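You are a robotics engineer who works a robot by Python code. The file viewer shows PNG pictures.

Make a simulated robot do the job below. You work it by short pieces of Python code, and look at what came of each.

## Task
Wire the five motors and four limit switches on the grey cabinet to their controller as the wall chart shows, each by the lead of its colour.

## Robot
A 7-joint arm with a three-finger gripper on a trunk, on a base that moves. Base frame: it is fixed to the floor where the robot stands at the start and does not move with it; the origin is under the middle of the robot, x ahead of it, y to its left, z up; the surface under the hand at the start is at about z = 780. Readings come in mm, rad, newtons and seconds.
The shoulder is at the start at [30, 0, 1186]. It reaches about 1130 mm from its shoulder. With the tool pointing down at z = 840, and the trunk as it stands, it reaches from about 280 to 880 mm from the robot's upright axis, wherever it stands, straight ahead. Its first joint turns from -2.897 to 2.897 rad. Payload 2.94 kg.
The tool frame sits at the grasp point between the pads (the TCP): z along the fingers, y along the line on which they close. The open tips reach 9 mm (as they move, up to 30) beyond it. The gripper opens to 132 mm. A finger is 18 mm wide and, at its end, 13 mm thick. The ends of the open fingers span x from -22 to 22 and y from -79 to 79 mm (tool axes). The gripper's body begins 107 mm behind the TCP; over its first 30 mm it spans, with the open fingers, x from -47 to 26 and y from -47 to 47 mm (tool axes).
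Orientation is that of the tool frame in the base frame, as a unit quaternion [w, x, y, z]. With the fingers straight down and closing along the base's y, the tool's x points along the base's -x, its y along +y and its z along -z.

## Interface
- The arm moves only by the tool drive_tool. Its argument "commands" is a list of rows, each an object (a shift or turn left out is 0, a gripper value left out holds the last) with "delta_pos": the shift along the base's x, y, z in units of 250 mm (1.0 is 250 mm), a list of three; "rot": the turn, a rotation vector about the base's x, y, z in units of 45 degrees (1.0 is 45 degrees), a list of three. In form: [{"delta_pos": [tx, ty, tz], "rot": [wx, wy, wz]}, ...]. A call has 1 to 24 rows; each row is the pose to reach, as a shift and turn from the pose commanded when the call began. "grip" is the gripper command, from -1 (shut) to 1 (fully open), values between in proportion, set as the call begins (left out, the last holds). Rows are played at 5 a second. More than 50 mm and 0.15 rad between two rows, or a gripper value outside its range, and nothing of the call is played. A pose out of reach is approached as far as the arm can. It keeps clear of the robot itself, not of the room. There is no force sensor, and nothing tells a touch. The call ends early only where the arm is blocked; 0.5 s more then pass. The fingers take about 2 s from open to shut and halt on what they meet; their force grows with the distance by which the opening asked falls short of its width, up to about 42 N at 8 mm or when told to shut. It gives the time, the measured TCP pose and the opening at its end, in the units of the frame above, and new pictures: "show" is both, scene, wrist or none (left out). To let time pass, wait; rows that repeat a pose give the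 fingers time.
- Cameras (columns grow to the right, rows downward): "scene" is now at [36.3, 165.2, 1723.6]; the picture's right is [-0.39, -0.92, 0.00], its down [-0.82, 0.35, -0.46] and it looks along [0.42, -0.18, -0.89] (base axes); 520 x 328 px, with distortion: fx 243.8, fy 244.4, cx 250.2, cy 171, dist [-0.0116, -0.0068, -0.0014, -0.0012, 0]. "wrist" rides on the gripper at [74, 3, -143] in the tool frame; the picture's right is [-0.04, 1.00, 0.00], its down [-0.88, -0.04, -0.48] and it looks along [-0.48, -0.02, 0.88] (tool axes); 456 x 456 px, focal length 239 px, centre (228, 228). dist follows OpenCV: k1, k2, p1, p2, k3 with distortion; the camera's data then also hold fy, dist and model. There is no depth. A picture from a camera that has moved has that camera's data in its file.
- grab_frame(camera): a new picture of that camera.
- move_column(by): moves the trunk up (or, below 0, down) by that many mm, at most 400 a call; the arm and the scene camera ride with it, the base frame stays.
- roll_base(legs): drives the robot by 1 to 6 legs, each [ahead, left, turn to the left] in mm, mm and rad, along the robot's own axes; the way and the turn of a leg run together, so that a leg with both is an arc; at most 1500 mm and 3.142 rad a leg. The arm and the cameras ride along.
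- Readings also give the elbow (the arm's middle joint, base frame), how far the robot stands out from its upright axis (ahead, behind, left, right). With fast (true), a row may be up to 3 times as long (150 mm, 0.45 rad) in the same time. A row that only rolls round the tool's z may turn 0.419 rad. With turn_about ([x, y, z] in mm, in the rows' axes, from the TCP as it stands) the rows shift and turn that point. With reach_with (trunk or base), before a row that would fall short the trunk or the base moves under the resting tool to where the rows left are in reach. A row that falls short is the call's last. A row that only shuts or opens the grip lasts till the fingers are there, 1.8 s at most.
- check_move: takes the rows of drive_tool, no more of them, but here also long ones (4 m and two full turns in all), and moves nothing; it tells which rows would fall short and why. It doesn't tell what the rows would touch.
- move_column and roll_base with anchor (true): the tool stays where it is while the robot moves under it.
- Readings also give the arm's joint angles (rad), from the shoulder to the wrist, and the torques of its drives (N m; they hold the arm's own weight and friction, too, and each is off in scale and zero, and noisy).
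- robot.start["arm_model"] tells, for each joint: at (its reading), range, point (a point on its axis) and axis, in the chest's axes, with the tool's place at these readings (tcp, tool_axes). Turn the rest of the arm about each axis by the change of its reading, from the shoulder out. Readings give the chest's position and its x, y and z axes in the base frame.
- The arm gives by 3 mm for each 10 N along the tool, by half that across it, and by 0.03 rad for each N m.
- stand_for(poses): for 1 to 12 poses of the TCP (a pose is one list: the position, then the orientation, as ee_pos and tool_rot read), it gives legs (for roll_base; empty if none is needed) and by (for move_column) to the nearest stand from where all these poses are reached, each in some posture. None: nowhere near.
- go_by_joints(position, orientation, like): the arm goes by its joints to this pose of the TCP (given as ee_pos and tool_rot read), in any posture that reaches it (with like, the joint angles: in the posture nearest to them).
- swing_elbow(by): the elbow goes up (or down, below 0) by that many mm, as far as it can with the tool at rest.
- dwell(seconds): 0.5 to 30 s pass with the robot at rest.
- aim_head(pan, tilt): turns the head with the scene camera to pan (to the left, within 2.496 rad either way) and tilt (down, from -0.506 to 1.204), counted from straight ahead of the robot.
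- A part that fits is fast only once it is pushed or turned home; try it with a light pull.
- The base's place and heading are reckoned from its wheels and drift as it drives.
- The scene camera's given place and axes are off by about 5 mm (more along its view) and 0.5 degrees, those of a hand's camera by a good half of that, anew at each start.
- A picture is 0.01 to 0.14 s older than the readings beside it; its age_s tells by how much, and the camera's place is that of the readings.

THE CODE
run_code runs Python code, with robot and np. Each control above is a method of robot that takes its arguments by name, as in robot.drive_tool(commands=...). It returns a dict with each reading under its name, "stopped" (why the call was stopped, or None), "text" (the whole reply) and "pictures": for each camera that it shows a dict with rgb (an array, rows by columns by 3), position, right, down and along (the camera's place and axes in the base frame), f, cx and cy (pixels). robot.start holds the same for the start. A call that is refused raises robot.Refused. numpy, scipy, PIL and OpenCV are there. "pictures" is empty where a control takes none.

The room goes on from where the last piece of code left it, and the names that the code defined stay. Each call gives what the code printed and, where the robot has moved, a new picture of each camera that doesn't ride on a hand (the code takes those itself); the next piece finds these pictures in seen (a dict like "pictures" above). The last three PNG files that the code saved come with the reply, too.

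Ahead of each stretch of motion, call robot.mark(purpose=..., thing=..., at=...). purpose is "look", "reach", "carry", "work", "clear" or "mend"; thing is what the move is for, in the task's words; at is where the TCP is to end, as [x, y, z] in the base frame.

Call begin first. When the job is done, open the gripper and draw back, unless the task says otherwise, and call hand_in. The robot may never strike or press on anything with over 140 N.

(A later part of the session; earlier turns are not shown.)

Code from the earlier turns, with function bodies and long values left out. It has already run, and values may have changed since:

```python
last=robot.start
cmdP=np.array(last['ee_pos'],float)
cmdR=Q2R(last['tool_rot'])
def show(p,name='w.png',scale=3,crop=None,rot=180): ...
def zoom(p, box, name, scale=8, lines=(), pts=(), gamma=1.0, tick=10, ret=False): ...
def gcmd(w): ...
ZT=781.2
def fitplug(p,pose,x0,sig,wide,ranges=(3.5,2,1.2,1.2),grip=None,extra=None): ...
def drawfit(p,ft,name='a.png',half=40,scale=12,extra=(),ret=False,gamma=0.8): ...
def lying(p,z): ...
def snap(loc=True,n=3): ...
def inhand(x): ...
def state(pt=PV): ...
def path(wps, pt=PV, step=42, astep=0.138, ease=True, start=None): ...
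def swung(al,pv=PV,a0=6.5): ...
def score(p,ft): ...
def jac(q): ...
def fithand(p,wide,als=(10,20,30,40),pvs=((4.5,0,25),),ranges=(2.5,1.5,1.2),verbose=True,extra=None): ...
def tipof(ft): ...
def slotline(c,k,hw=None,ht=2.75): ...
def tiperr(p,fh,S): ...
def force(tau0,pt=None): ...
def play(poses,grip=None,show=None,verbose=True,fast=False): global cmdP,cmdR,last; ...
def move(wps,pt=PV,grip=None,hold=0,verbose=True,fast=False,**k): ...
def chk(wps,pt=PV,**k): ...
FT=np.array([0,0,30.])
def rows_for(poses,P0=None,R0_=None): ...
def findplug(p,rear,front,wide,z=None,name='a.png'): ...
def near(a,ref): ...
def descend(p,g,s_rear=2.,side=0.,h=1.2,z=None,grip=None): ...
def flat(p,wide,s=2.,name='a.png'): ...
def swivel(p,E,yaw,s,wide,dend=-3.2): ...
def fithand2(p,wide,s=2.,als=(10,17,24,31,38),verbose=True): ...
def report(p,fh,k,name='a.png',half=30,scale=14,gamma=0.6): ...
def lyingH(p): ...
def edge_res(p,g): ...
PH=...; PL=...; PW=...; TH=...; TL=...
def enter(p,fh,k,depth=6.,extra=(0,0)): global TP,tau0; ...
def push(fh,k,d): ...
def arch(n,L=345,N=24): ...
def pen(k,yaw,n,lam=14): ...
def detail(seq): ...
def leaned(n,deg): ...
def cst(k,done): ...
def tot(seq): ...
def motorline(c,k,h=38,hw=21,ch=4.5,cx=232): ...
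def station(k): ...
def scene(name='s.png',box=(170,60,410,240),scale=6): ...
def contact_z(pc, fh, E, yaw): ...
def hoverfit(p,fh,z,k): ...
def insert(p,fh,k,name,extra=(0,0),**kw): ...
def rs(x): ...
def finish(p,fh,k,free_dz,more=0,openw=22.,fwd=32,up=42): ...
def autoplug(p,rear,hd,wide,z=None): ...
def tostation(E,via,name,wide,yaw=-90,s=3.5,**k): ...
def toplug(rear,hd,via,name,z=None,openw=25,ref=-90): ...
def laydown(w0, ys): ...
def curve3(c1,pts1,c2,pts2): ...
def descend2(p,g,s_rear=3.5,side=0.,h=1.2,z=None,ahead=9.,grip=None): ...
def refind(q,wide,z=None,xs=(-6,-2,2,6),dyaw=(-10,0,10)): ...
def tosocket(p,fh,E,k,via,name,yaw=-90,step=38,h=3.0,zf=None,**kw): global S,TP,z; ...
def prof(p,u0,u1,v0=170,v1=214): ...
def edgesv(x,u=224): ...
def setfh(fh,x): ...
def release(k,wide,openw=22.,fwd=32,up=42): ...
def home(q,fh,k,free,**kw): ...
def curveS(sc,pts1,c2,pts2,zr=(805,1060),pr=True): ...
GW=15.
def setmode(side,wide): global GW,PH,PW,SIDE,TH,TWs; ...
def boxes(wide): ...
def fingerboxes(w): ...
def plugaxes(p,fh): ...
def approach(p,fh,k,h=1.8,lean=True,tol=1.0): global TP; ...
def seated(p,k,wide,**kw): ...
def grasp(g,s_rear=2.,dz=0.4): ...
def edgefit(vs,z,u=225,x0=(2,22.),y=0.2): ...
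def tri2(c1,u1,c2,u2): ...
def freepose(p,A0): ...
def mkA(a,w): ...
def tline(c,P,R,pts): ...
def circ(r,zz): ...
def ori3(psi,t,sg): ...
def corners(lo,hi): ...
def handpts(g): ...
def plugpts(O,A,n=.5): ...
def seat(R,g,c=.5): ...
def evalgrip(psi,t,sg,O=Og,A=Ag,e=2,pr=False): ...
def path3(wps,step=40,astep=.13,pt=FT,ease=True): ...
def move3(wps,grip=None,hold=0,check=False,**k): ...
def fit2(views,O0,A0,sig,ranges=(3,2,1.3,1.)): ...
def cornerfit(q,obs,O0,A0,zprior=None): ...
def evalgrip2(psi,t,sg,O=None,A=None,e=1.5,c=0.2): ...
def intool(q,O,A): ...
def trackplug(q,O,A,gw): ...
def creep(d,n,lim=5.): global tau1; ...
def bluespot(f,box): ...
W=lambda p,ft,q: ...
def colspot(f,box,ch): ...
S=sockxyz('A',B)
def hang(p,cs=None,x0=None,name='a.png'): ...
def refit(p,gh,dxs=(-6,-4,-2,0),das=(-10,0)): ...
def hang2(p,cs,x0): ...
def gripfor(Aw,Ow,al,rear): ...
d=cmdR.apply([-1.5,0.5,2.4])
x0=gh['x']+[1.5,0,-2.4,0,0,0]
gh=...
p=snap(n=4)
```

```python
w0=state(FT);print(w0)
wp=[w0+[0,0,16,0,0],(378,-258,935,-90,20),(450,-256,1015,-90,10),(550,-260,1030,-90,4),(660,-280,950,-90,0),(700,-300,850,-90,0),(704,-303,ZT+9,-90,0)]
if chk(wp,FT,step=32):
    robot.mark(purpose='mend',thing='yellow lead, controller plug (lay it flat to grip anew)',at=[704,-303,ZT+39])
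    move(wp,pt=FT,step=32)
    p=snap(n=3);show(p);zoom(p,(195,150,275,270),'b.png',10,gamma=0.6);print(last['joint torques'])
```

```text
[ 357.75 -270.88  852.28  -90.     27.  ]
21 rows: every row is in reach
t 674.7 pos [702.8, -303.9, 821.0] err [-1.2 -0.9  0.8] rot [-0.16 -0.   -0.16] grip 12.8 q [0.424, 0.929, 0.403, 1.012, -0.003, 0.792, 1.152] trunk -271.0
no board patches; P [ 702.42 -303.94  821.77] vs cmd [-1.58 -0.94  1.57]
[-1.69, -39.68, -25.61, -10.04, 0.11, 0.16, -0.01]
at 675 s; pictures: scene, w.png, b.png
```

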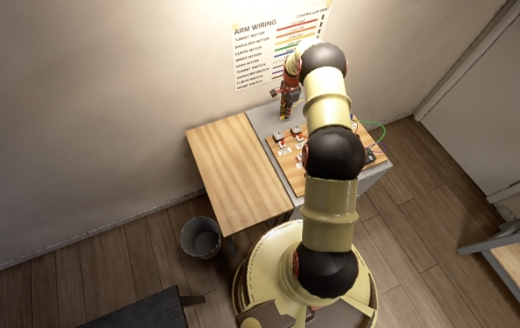

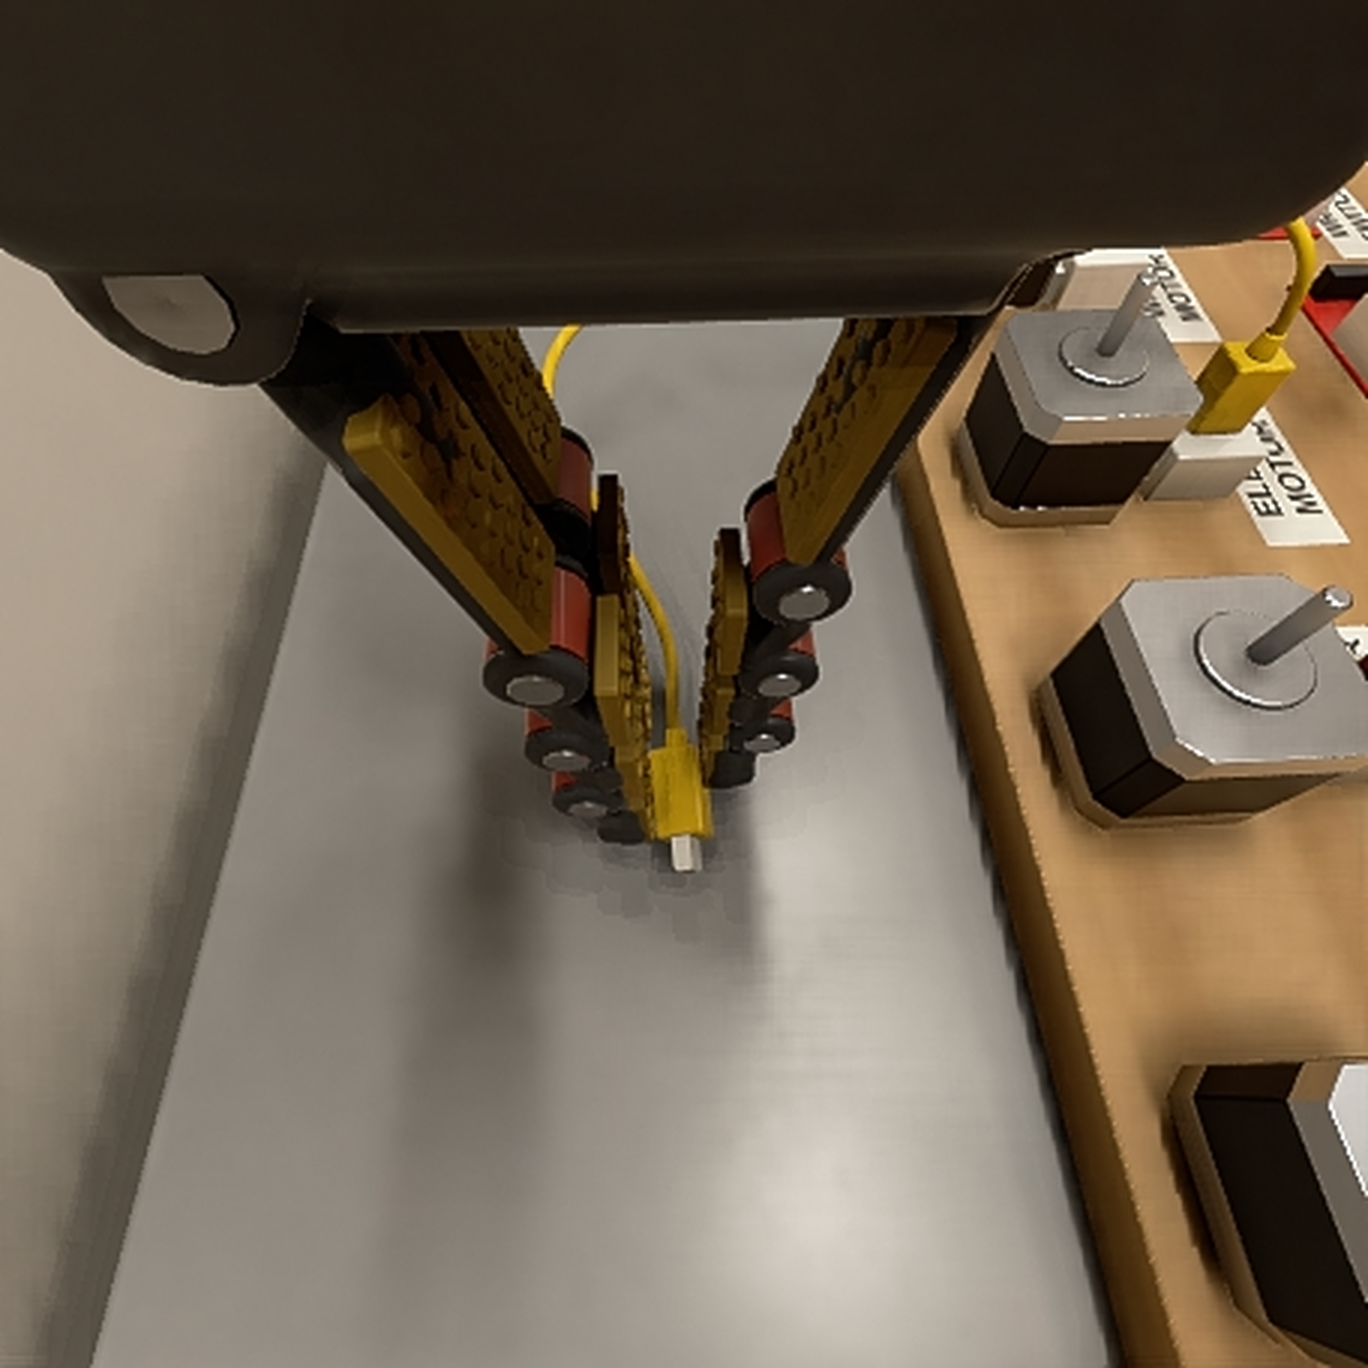

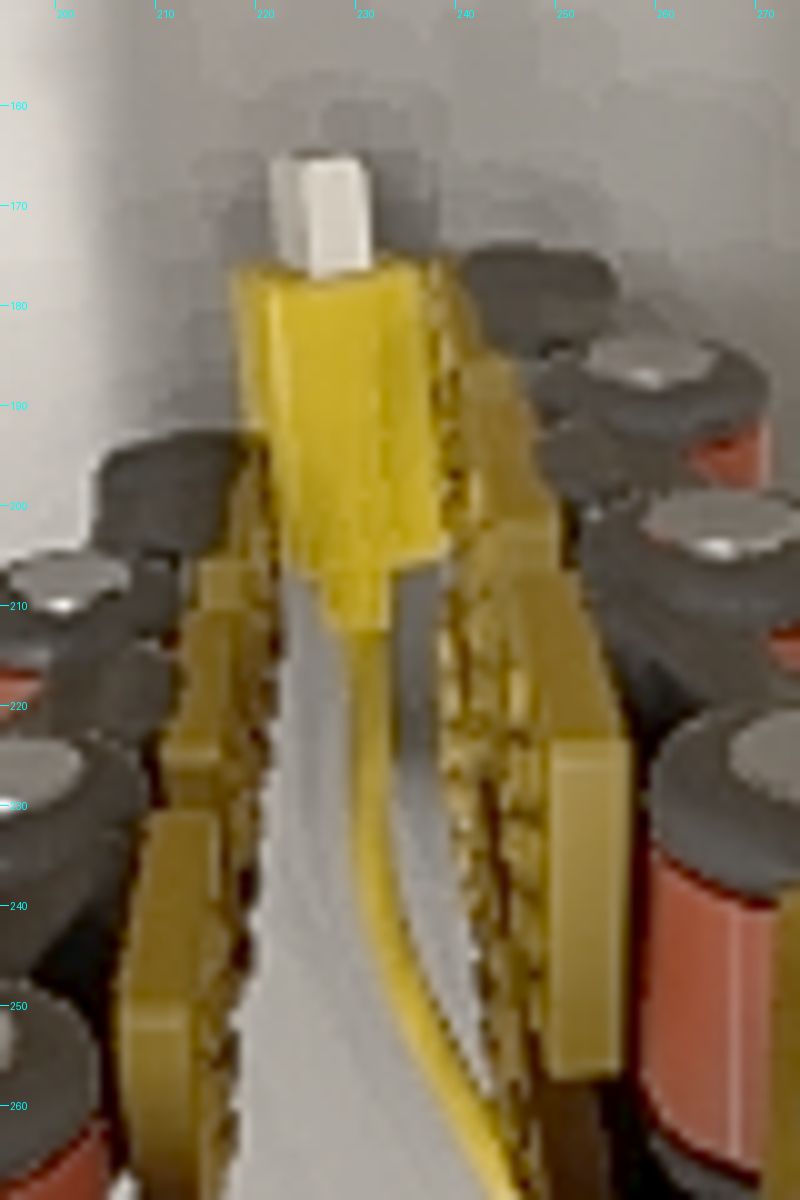

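```python
move([state(FT)+[0,0,-2,0,0]],pt=FT,grip=gcmd(27),hold=3)
p=snap(n=3);show(p);zoom(p,(195,140,275,250),'b.png',10,gamma=0.8);sc=scene('s.png',box=(240,70,360,170),scale=8)
```

```text
t 675.6 pos [702.9, -303.2, 820.0] err [-1.1 -0.2  1.8] rot [-0.16  0.16 -0.  ] grip 27.2 q [0.422, 0.934, 0.401, 1.007, -0.003, 0.796, 1.152] trunk -271.0
no board patches; P [ 702.75 -303.71  820.54] vs cmd [-1.25 -0.71  2.34]
at 676 s; pictures: scene, w.png, b.png, s.png
```

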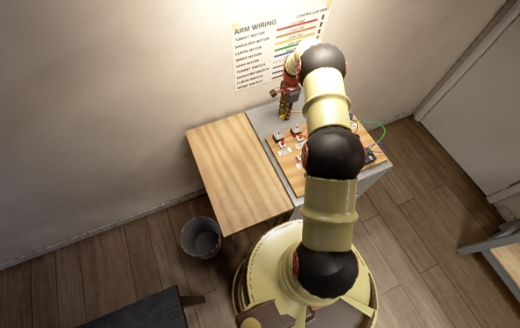

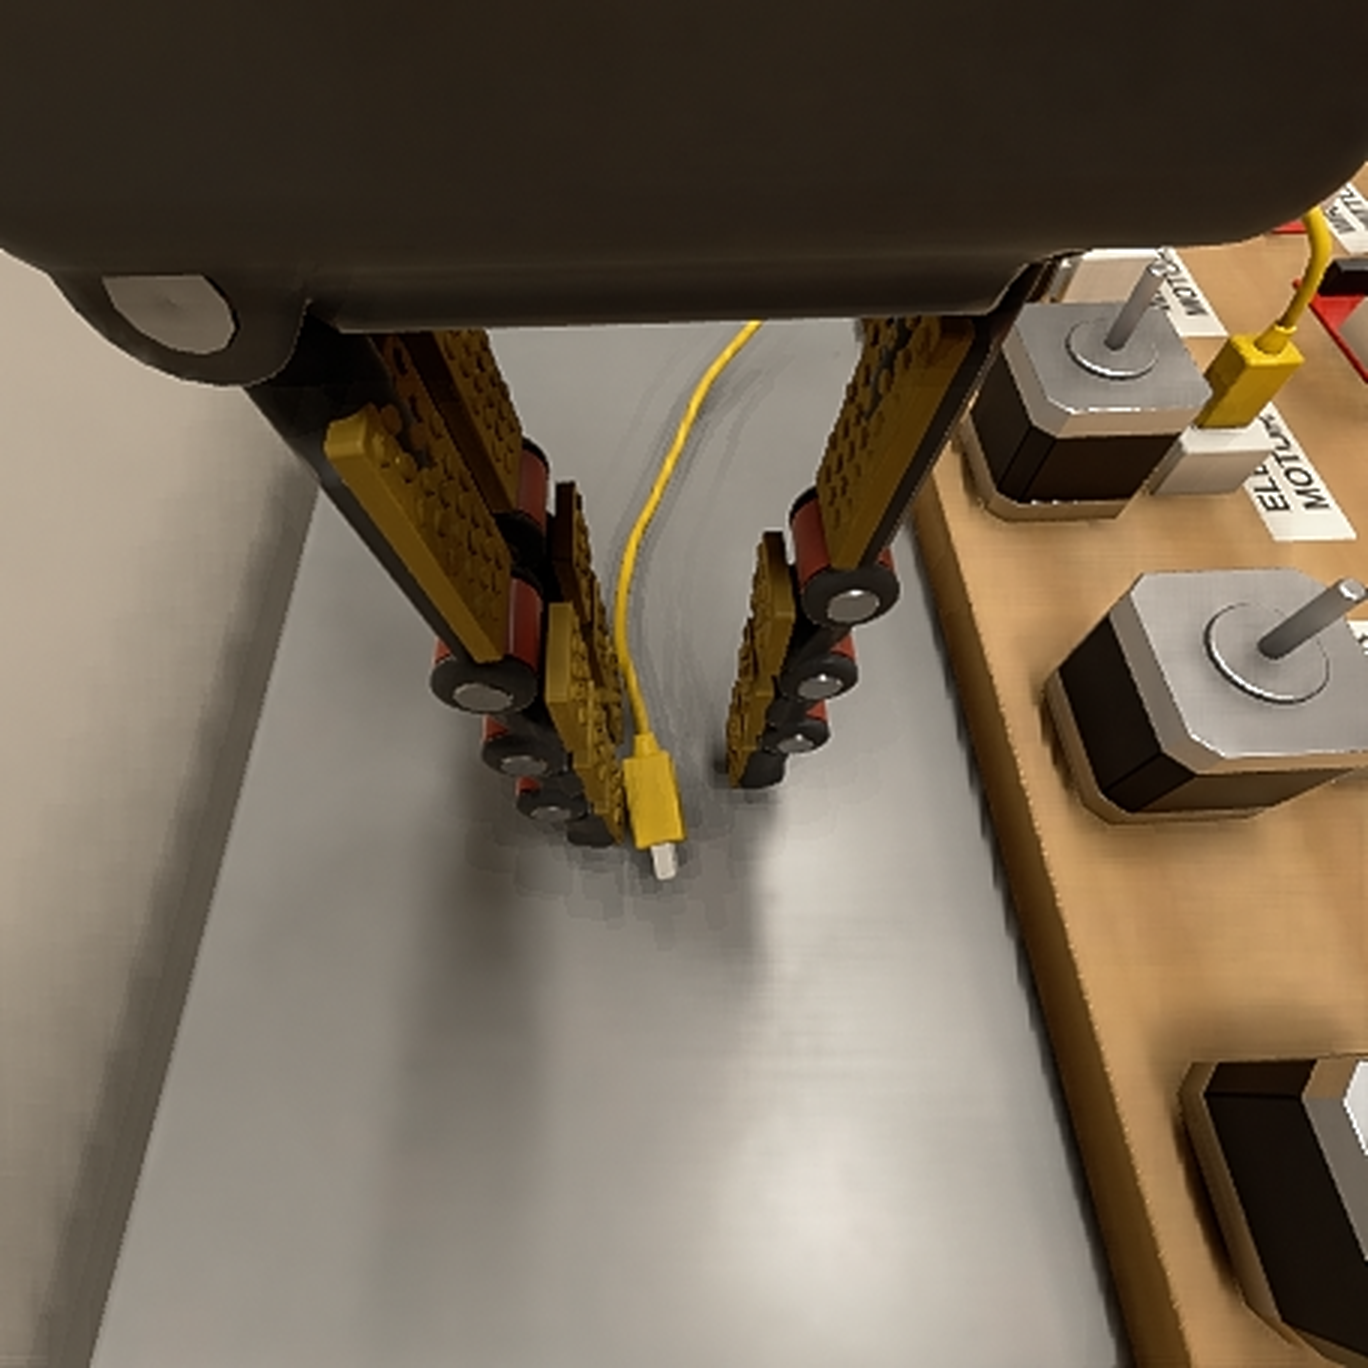

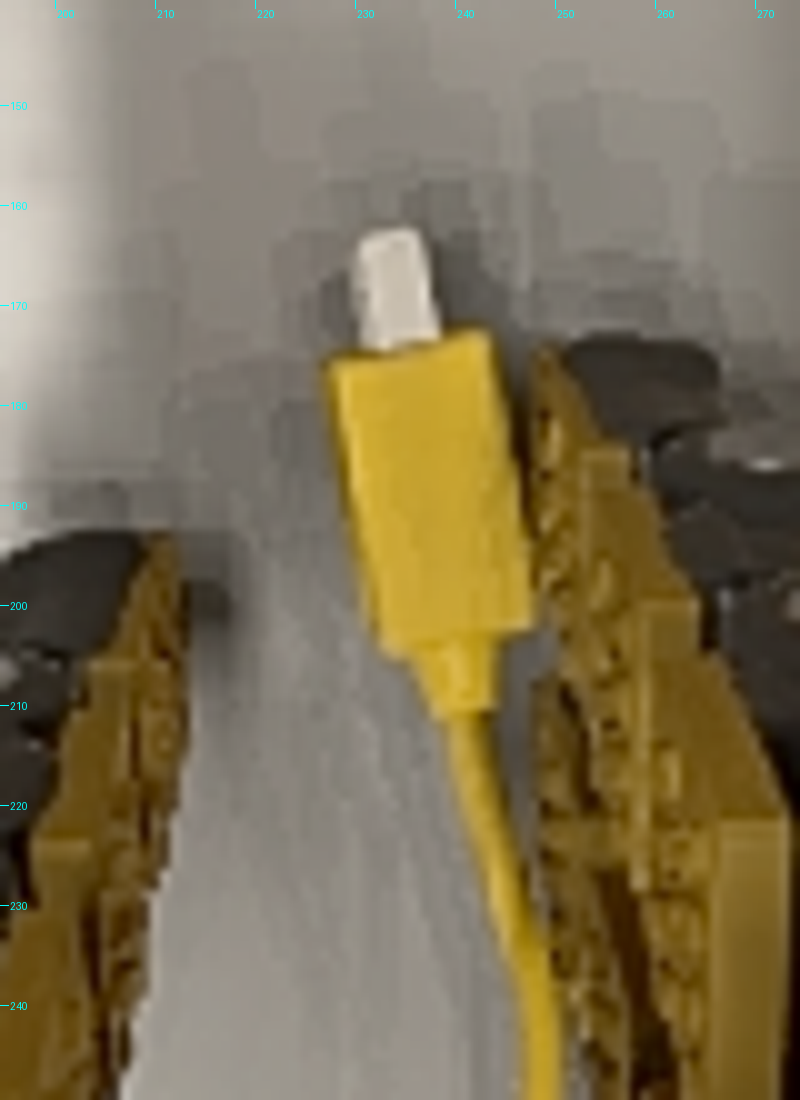

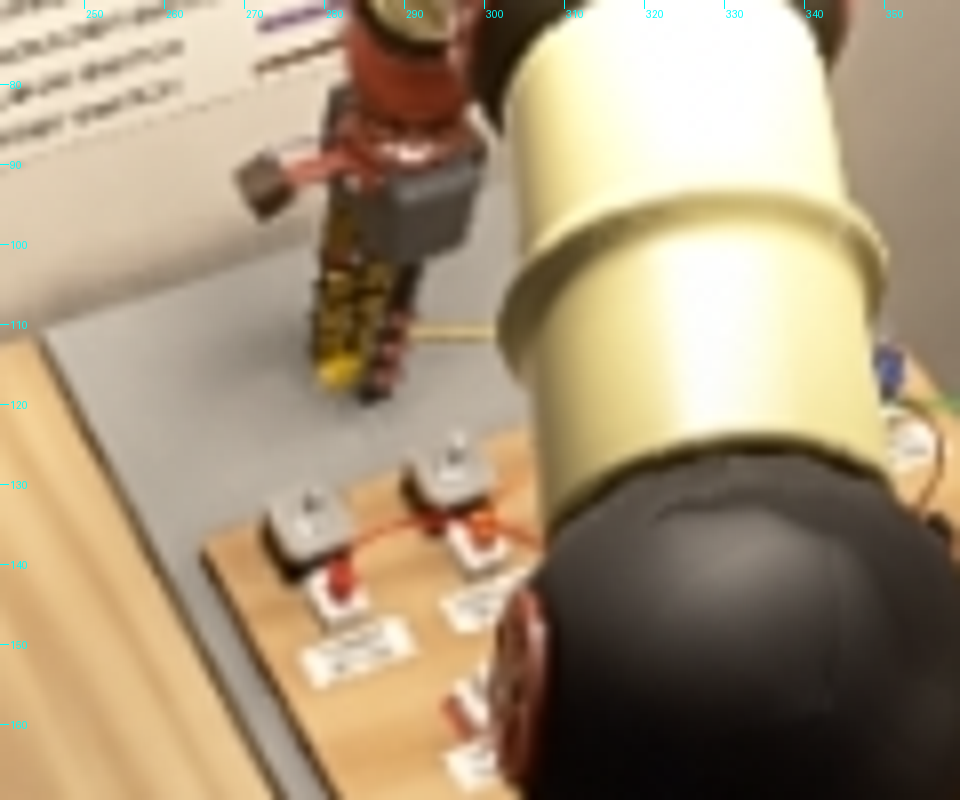

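```python
setmode(True,True)
g=findplug(p,(647,754),(661,838),True);print(g['O'],state(FT))
```

```text
plug rear [ 710.74 -303.89] heading 98.7 dz 0.4 rms 0.36
[-0.09  8.06 31.4 ] [ 704.  -303.   788.2  -90.     0. ]
at 676 s; pictures: a.png
```

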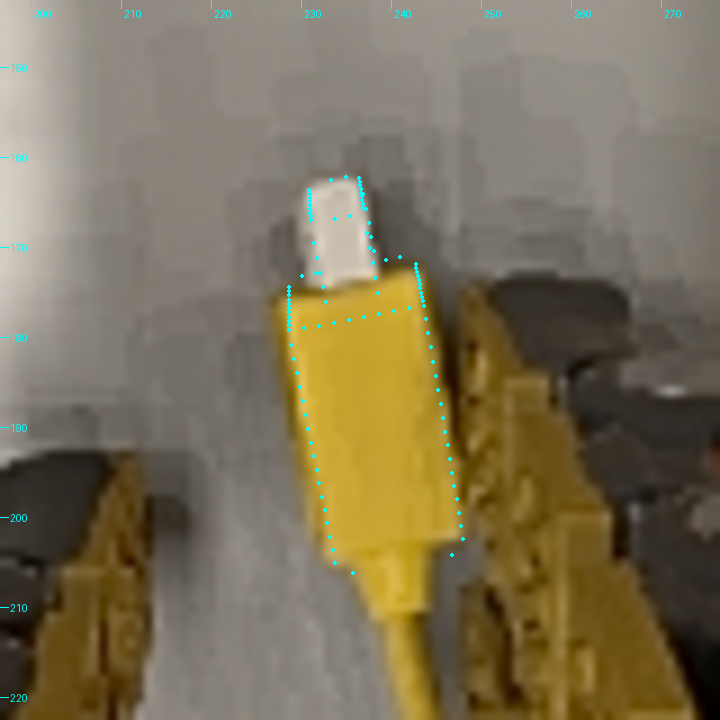

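```python
p=snap(n=5)
for al in (72,80):
    gs=fitplug(p,inhand,[0,8,28,np.radians(al),.05,.15],np.array([3,2,4,.15,.15,.15]),True,ranges=(3,2,1.2,1.),grip=27)
    print(gs['x'][:3],np.degrees(gs['x'][3:]),gs['sd'][:3],gs['rms'],score(p,gs))
    print([round(W(p,gs,(a,0,-h))[2]-ZT,1) for a,h in ((0,PH/2),(PL,PH/2),(PL+TL,TH/2))])
drawfit(p,gs,'a.png',half=30,scale=15,gamma=1.0);zoom(p,(220,155,260,220),'b.png',18,gamma=1.4)
```

```text
no board patches; P [ 702.75 -303.71  820.54] vs cmd [-1.25 -0.71  2.34]
[ 2.03  7.26 23.32] [73.38  1.83  8.03] [0.58 0.15 2.  ] 0.25747535237717434 [0.19 0.39 0.42]
[np.float64(8.8), np.float64(2.7), np.float64(1.6)]
[ 2.69  7.15 23.74] [78.85  2.22  8.05] [0.62 0.15 1.96] 0.3017540515429744 [0.18 0.09 0.42 0.06 0.39]
[np.float64(8.2), np.float64(4.1), np.float64(3.8)]
at 676 s; pictures: a.png, b.png
```

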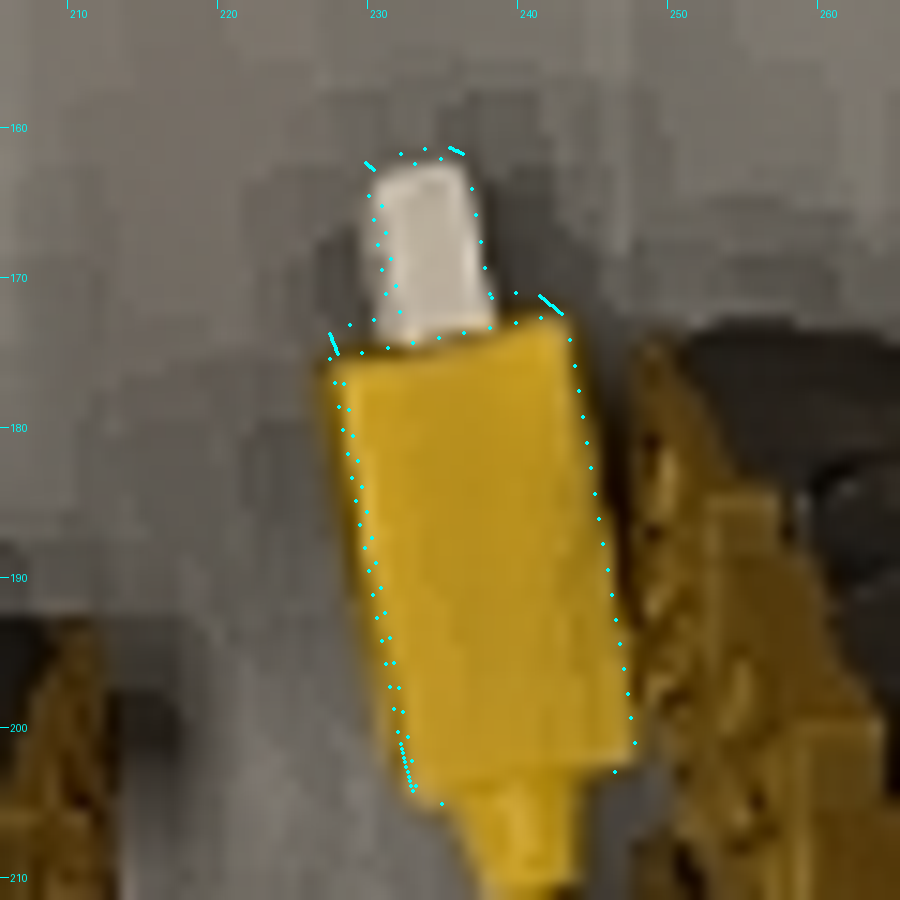

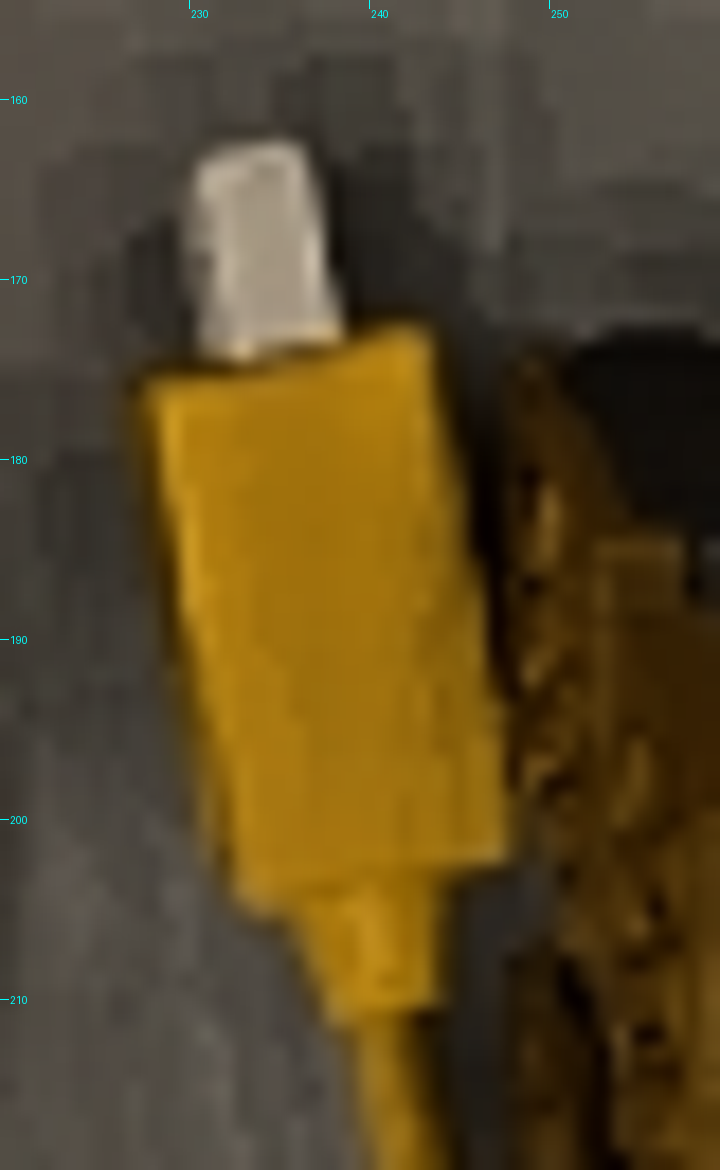

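```python
d=cmdR.apply([-1.5,3.0,2.0])
robot.mark(purpose='mend',thing='yellow lead, controller plug (grip anew)',at=list(cmdP+d))
move([state(FT)+np.r_[d,2,0]],pt=FT,grip=gcmd(GW-4.5),hold=4)
p=snap(n=5);print(last['grip_width'])
for al in (70,78,88):
    gs=fitplug(p,inhand,[2.5,0.2,24,np.radians(al),0,0],np.array([3,1,3,.15,.05,.05]),True,ranges=(3,2,1.2,1.),grip=12)
    print(gs['x'][:3],np.degrees(gs['x'][3:]),gs['sd'][:3],gs['rms'],score(p,gs))
    print([round(W(p,gs,(a,0,-h))[2]-ZT,1) for a,h in ((0,PH/2),(PL,PH/2),(PL+TL,TH/2))])
    if al==78: drawfit(p,gs,'a.png',half=30,scale=15,gamma=1.0)
zoom(p,(210,155,250,220),'b.png',18,gamma=1.0)
```

```text
t 676.9 pos [706.8, -304.1, 817.8] err [-0.2  0.4  1.6] rot [-0.16  0.16 -0.22] grip 12.2 q [0.424, 0.948, 0.394, 0.993, -0.003, 0.803, 1.115] trunk -271.0
no board patches; P [ 706.34 -304.56  818.34] vs cmd [-0.66 -0.06  2.14]
12.2
[ 0.84 -0.3  22.39] [73.36 -0.85  0.36] [0.6  0.23 1.91] 0.16726257621902063 [0.39 0.35 0.45]
[np.float64(7.6), np.float64(1.3), np.float64(0.2)]
[ 1.05 -0.34 22.77] [75.74 -0.82  0.21] [0.5  0.23 1.61] 0.18697889155685424 [0.36 0.25 0.32 0.43]
[np.float64(7.1), np.float64(1.7), np.float64(1.0)]
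[ 2.16 -0.32 22.94] [82.91 -0.57  0.31] [0.59 0.22 1.69] 0.2525564550903473 [0.27 0.03 0.3  0.03 0.41]
[np.float64(6.8), np.float64(4.0), np.float64(4.2)]
at 677 s; pictures: scene, a.png, b.png
```

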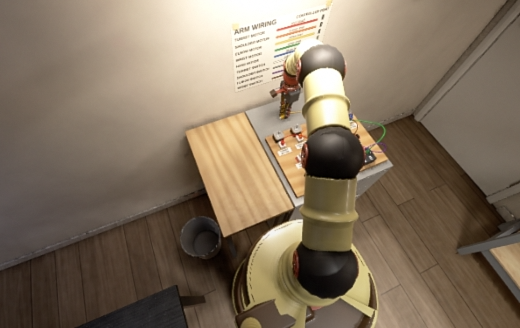

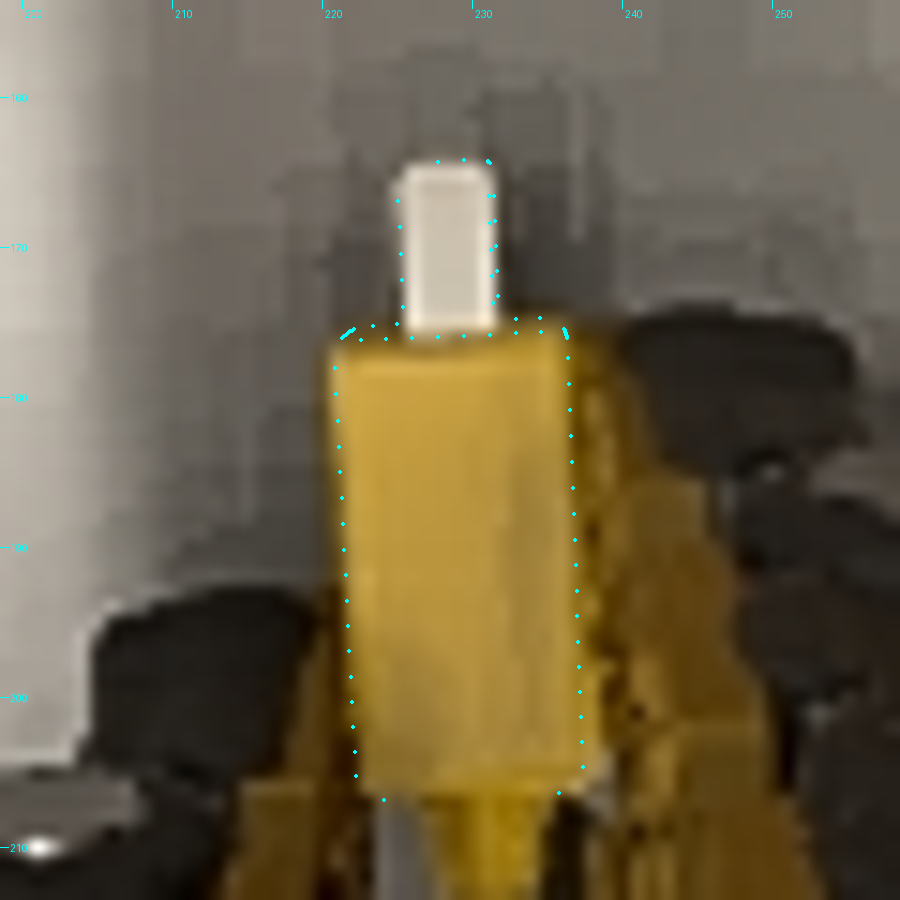

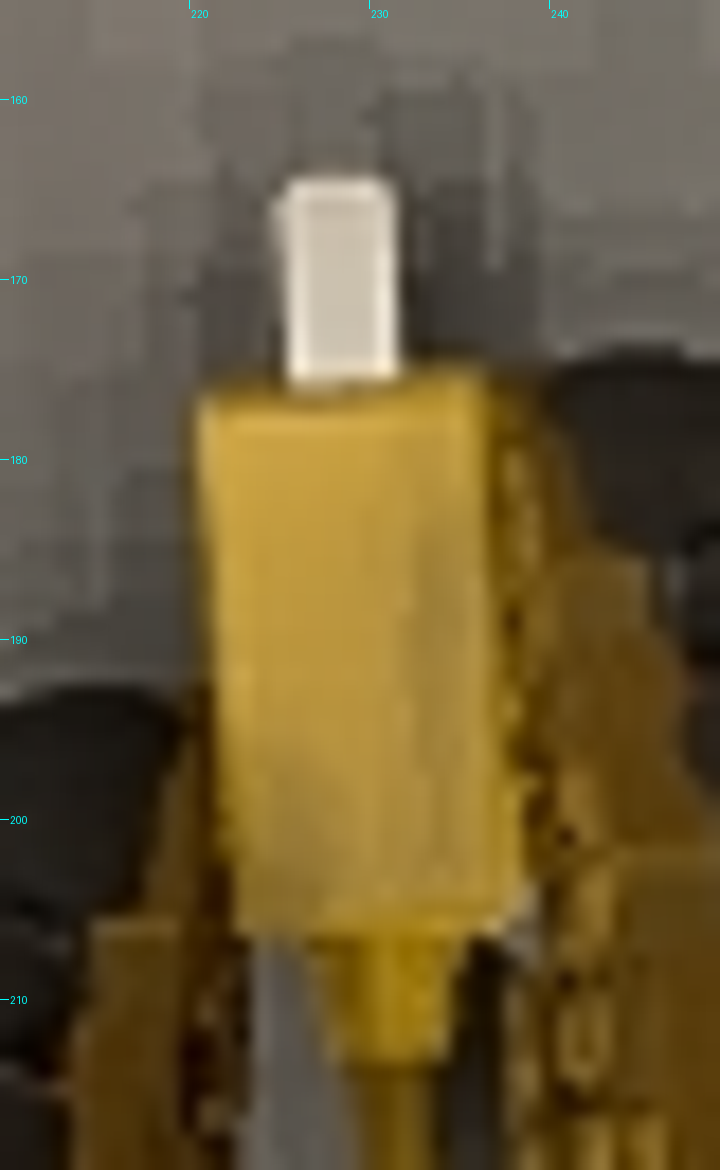

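```python
E=station('m1');w0=state()
print(chk([(640,-255,930,-90,20),(560,-255,1030,-70,18),(440,-250,1010,-30,18),(362,-250,920,-3,18),(S[0],S[1],S[2]+12,0,18)]))
p,fh=tostation(E,[w0+[-3,6,38,0,0],(668,E[1]-42,893,-90,14),(617,E[1]-28,914,-90,36)],'yellow lead, controller plug',True,s=1.,step=26)
gs=fitplug(p,inhand,[1,-.3,22.8,np.radians(75),0,0],np.array([2,1,1,.15,.05,.05]),True,ranges=(2,1.2,1.),grip=12);print(gs['x'][:3],np.degrees(gs['x'][3:]));drawfit(p,gs,'a.png',half=40,scale=11)
```

```text
19 rows: every row is in reach
True
10 rows: every row is in reach
t 680.5 pos [590.7, -240.8, 870.5] err [ 0.58  0.52 -1.44] rot [ 0.12  0.12 -0.14] grip 12.2 q [0.075, 0.515, 0.848, 1.321, -1.253, 0.895, 2.548] trunk -271.0
located n 1 med px 0.05 P [ 589.88 -240.78  871.47] vs read [-0.66 -0.21  0.65] [0.   0.02 0.01] sd [0.74 0.94 1.02] vs cmd [-0.24  0.54 -0.47] [ 0.07  0.1  -0.17]
in hand [ 1.91  0.17 24.43] 89.3 rms 0.35
pivot at [  1.18 -26.43   8.51]
[ 1.23  0.23 22.57] [77.04  0.44  2.25]
at 681 s; pictures: scene, w.png, a.png
```

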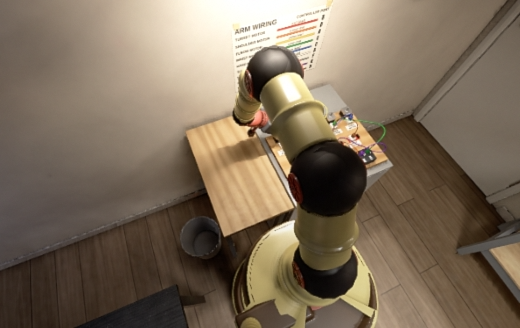

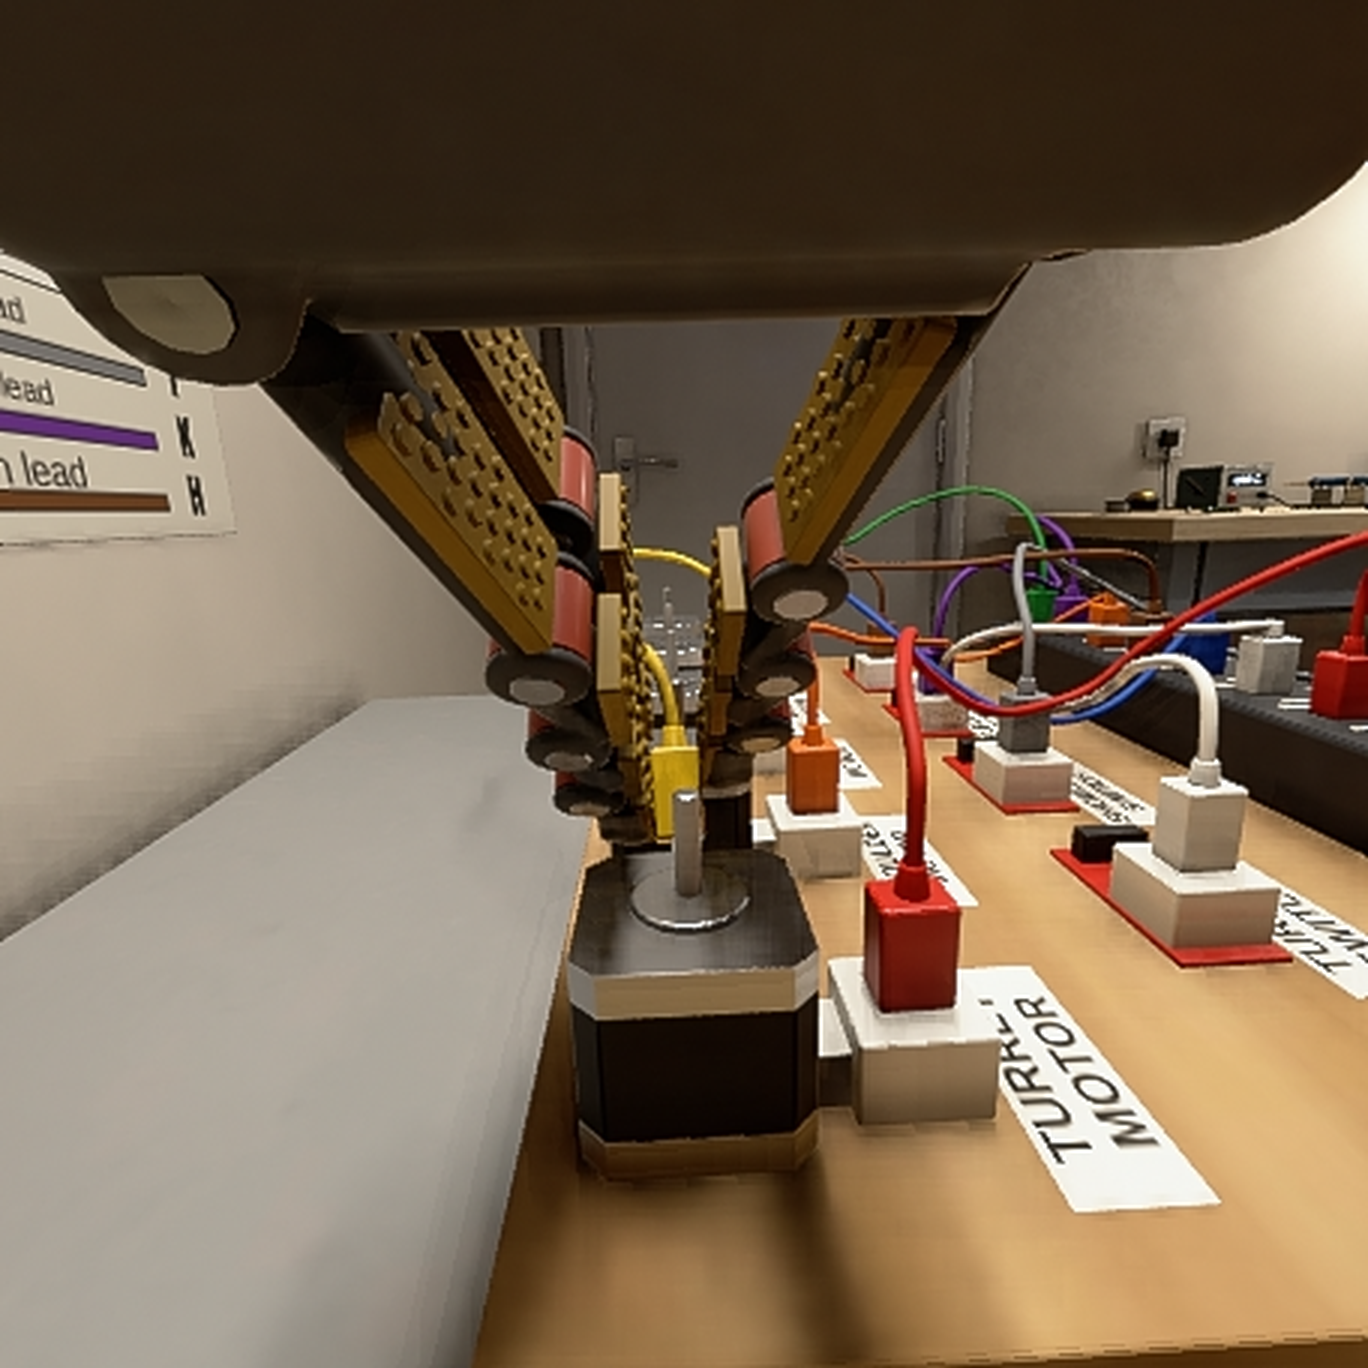

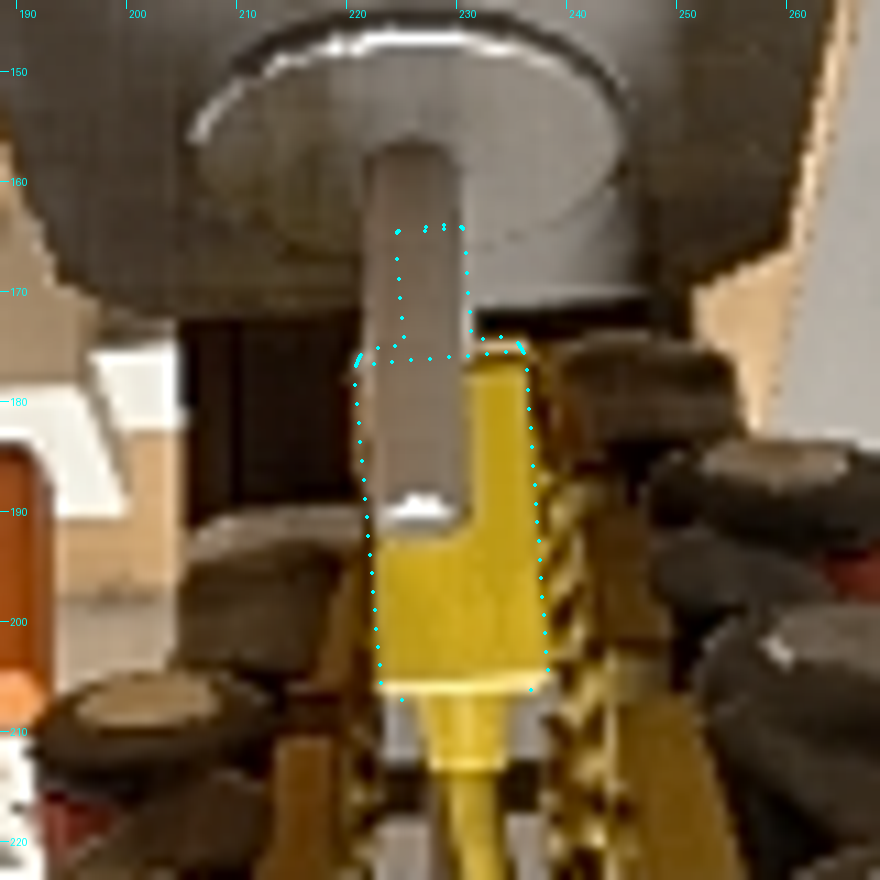

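```python
robot.mark(purpose='work',thing='yellow lead, controller plug (swivel in the fingers)',at=list(E+[0,2,41]))
p,fh=swivel(p,E,-90,1.3,True,0.5)
show(p);prof(p,223,225,168,216);prof(p,227,229,165,186)
```

```text
t 683.4 pos [586.7, -230.1, 885.8] err [-1.92 -3.07 -0.05] rot [-1.02 -0.01 -0.08] grip 12.2 q [0.236, 0.443, 0.67, 1.477, -0.702, 0.571, 1.939] trunk -271.0
located n 3 med px 0.12 P [ 586.71 -230.01  886.28] vs read [ 0.5  -0.09 -0.43] [-0.01 -0.03 -0.03] sd [0.5  0.51 0.91] vs cmd [-1.9  -2.99  0.43] [-1.01  0.01 -0.06]
in hand [ 1.21 -0.17 20.22] alpha 32.6 rms 0.38 [0.41 0.46 0.42 0.23]
tongue top root/tip (back,up) [(np.float64(-2.7), np.float64(5.3)), (np.float64(-4.3), np.float64(-2.2))]
168 [111 105  97] | 169 [116 109 101] | 170 [111 105  97] | 171 [110 103  95] | 172 [105  99  90] | 173 [96 90 81] | 174 [91 85 76] | 175 [84 76 67] | 176 [87 74 58] | 177 [112  89  62] | 178 [200 169 132] | 179 [164 133  97] | 180 [50 24  0] | 181 [40 18  0] | 182 [45 23  1] | 183 [47 24  0] | 184 [48 26  0] | 185 [52 28  1] | 186 [55 30  1] | 187 [58 33  1] | 188 [61 35  1] | 189 [62 36  1] | 190 [65 39  2] | 191 [68 43  5] | 192 [61 36  0] | 193 [60 35  1] | 194 [59 34  0] | 195 [58 33  1] | 196 [59 33  1] | 197 [60 35  3] | 198 [61 36  4] | 199 [56 30  0] | 200 [98 68  5] | 201 [192 157  64] | 202 [197 158  39] | 203 [196 156  24] | 204 [196 156  22] | 205 [196 156  26] | 206 [191 151  25] | 207 [195 157  31] | 208 [186 147  21] | 209 [181 142  18] | 210 [187 148  21] | 211 [192 155  35] | 212 [164 132  48] | 213 [67 40  4] | 214 [105  83  55] | 215 [109  88  65] | 
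165 [131 123 113] | 166 [139 130 119] | 167 [88 79 68] | 168 [120 111 100] | 169 [120 110 101] | 170 [120 112 102] | 171 [132 124 114] | 172 [137 129 120] | 173 [123 116 107] | 174 [133 126 117] | 175 [124 118 110] | 176 [130 123 114] | 177 [63 54 43] | 178 [32 20  7] | 179 [35 18  2] | 180 [46 27  4] | 181 [49 27  1] | 182 [50 27  0] | 183 [53 30  1] | 184 [55 31  1] | 185 [58 33  2] |
at 684 s; pictures: scene, a.png, w.png
```

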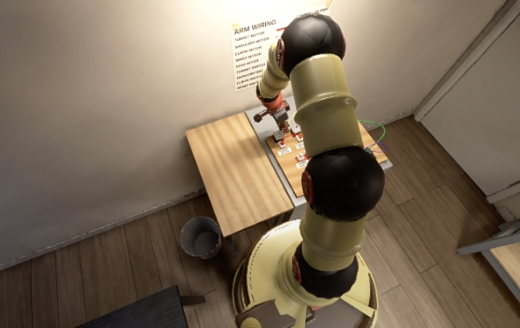

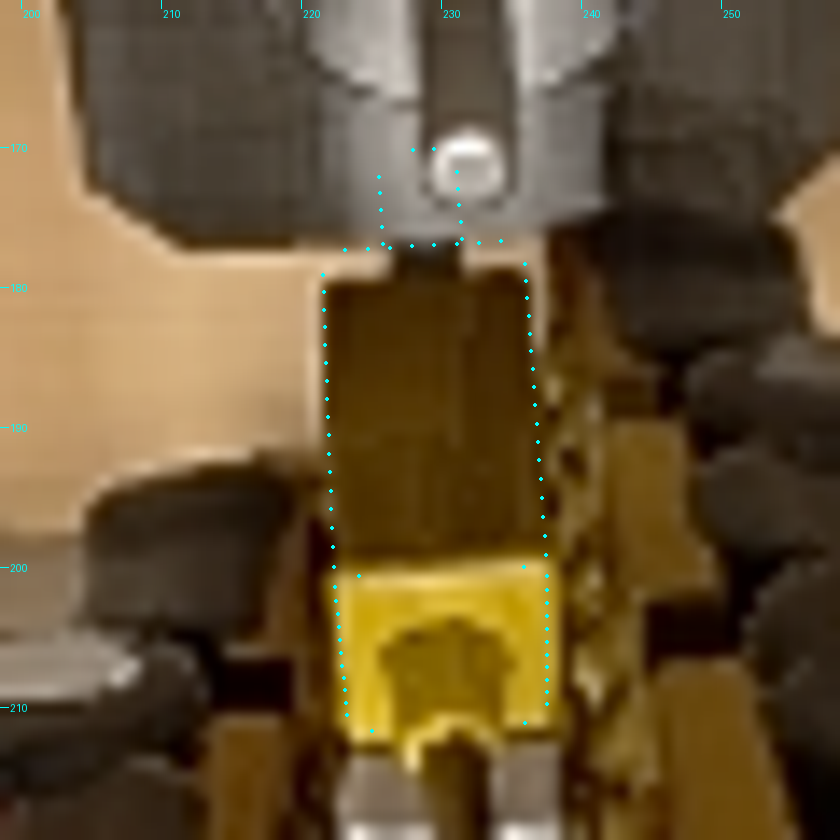

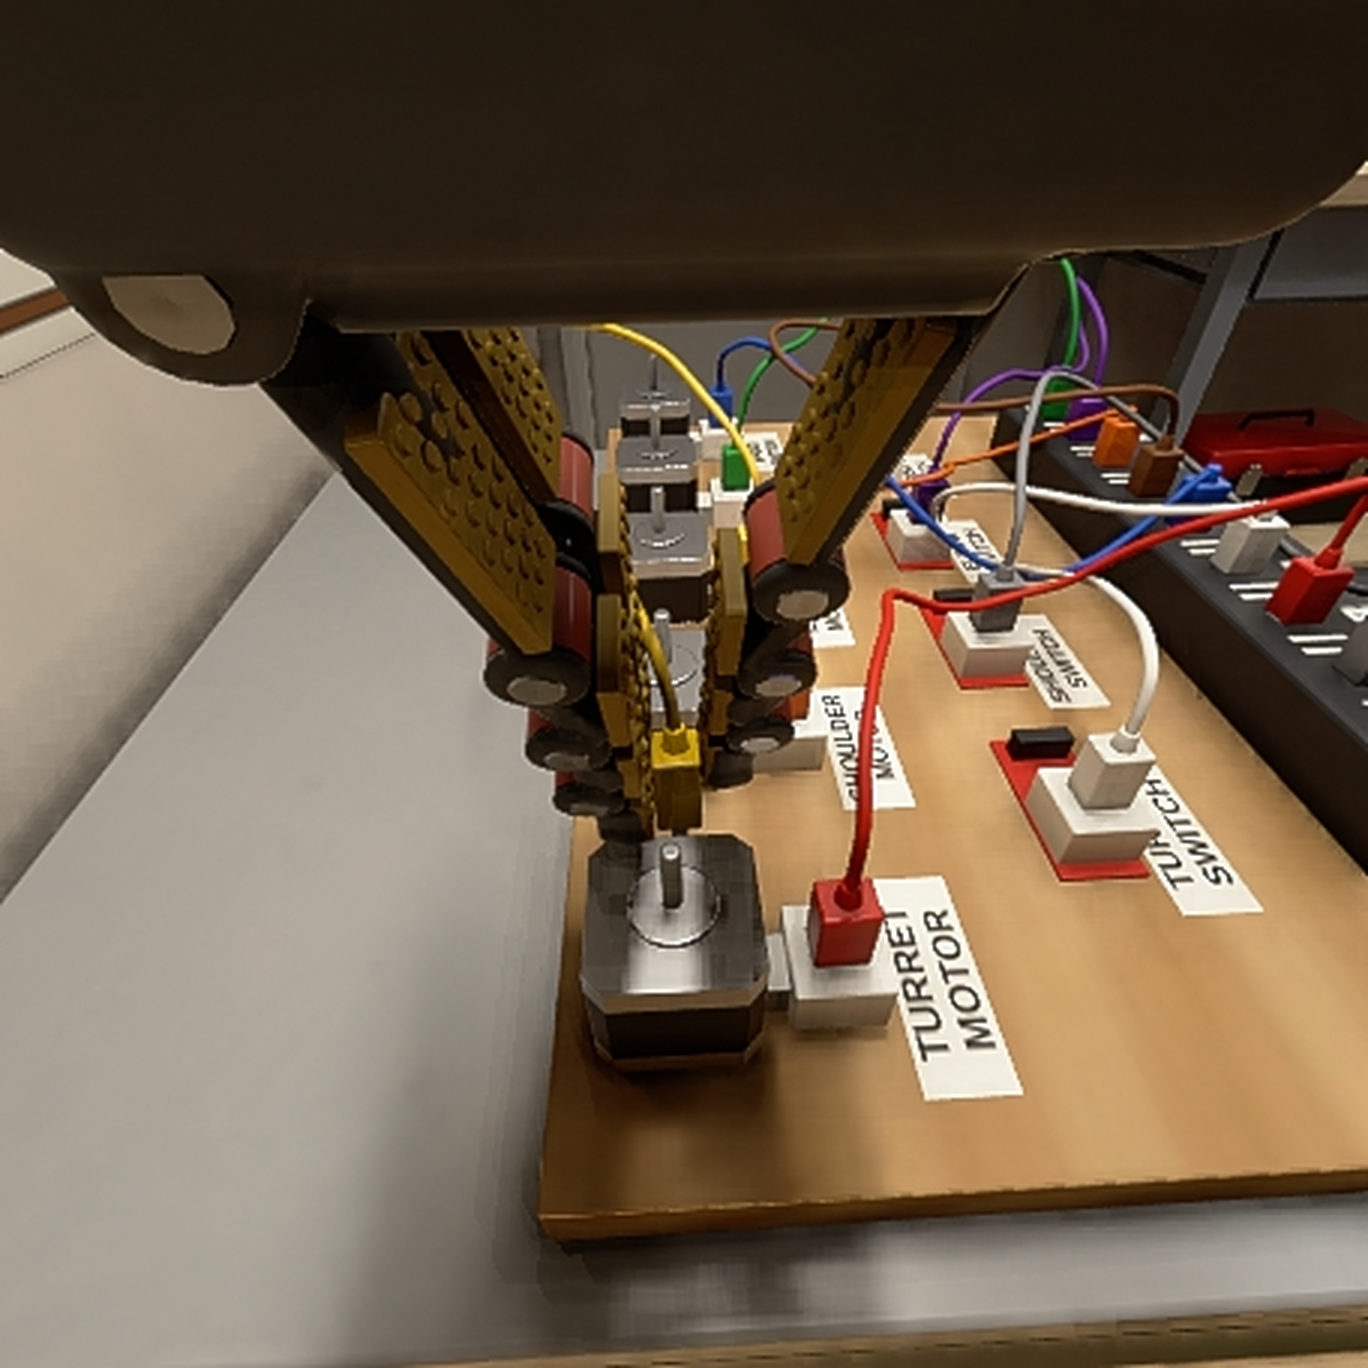

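```python
def sidefit(p,vs,zs=(19,20,21,22,23)):
    for zz in zs:
        x=edgefit(vs,zz,u=224,x0=(1,26.),y=-.2)
        f=setfh(fh,[x[0],-.2,zz,np.radians(x[1]),0,0])
        b=np.array([0,-1.,0]);r_=[W(p,f,(a,0,TH/2))-E for a in (PL,PL+TL)]
        print('     tip',tipof(f),[(round(r@b,1),round(r[2],1)) for r in r_])
sidefit(p,[np.nan,179.4,200.3,212.5])
```

```text
z 19 x,alpha [ 1.37 25.56] res [-0.64 -0.26  0.98]
     tip [14.1  -0.2  45.62] [(np.float64(-0.8), np.float64(5.2)), (np.float64(-1.4), np.float64(-2.4))]
z 20 x,alpha [ 0.97 25.79] res [-0.58 -0.23  0.87]
     tip [13.81 -0.2  46.57] [(np.float64(-0.1), np.float64(4.4)), (np.float64(-0.8), np.float64(-3.2))]
z 21 x,alpha [ 0.57 26.02] res [-0.51 -0.2   0.76]
     tip [13.51 -0.2  47.51] [(np.float64(0.5), np.float64(3.7)), (np.float64(-0.2), np.float64(-3.9))]
z 22 x,alpha [ 0.16 26.24] res [-0.44 -0.17  0.66]
     tip [13.21 -0.2  48.46] [(np.float64(1.2), np.float64(2.9)), (np.float64(0.5), np.float64(-4.7))]
z 23 x,alpha [-0.24 26.46] res [-0.37 -0.14  0.55]
     tip [12.91 -0.2  49.41] [(np.float64(1.8), np.float64(2.2)), (np.float64(1.1), np.float64(-5.5))]
at 684 s; pictures: none, as the robot has not moved
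```

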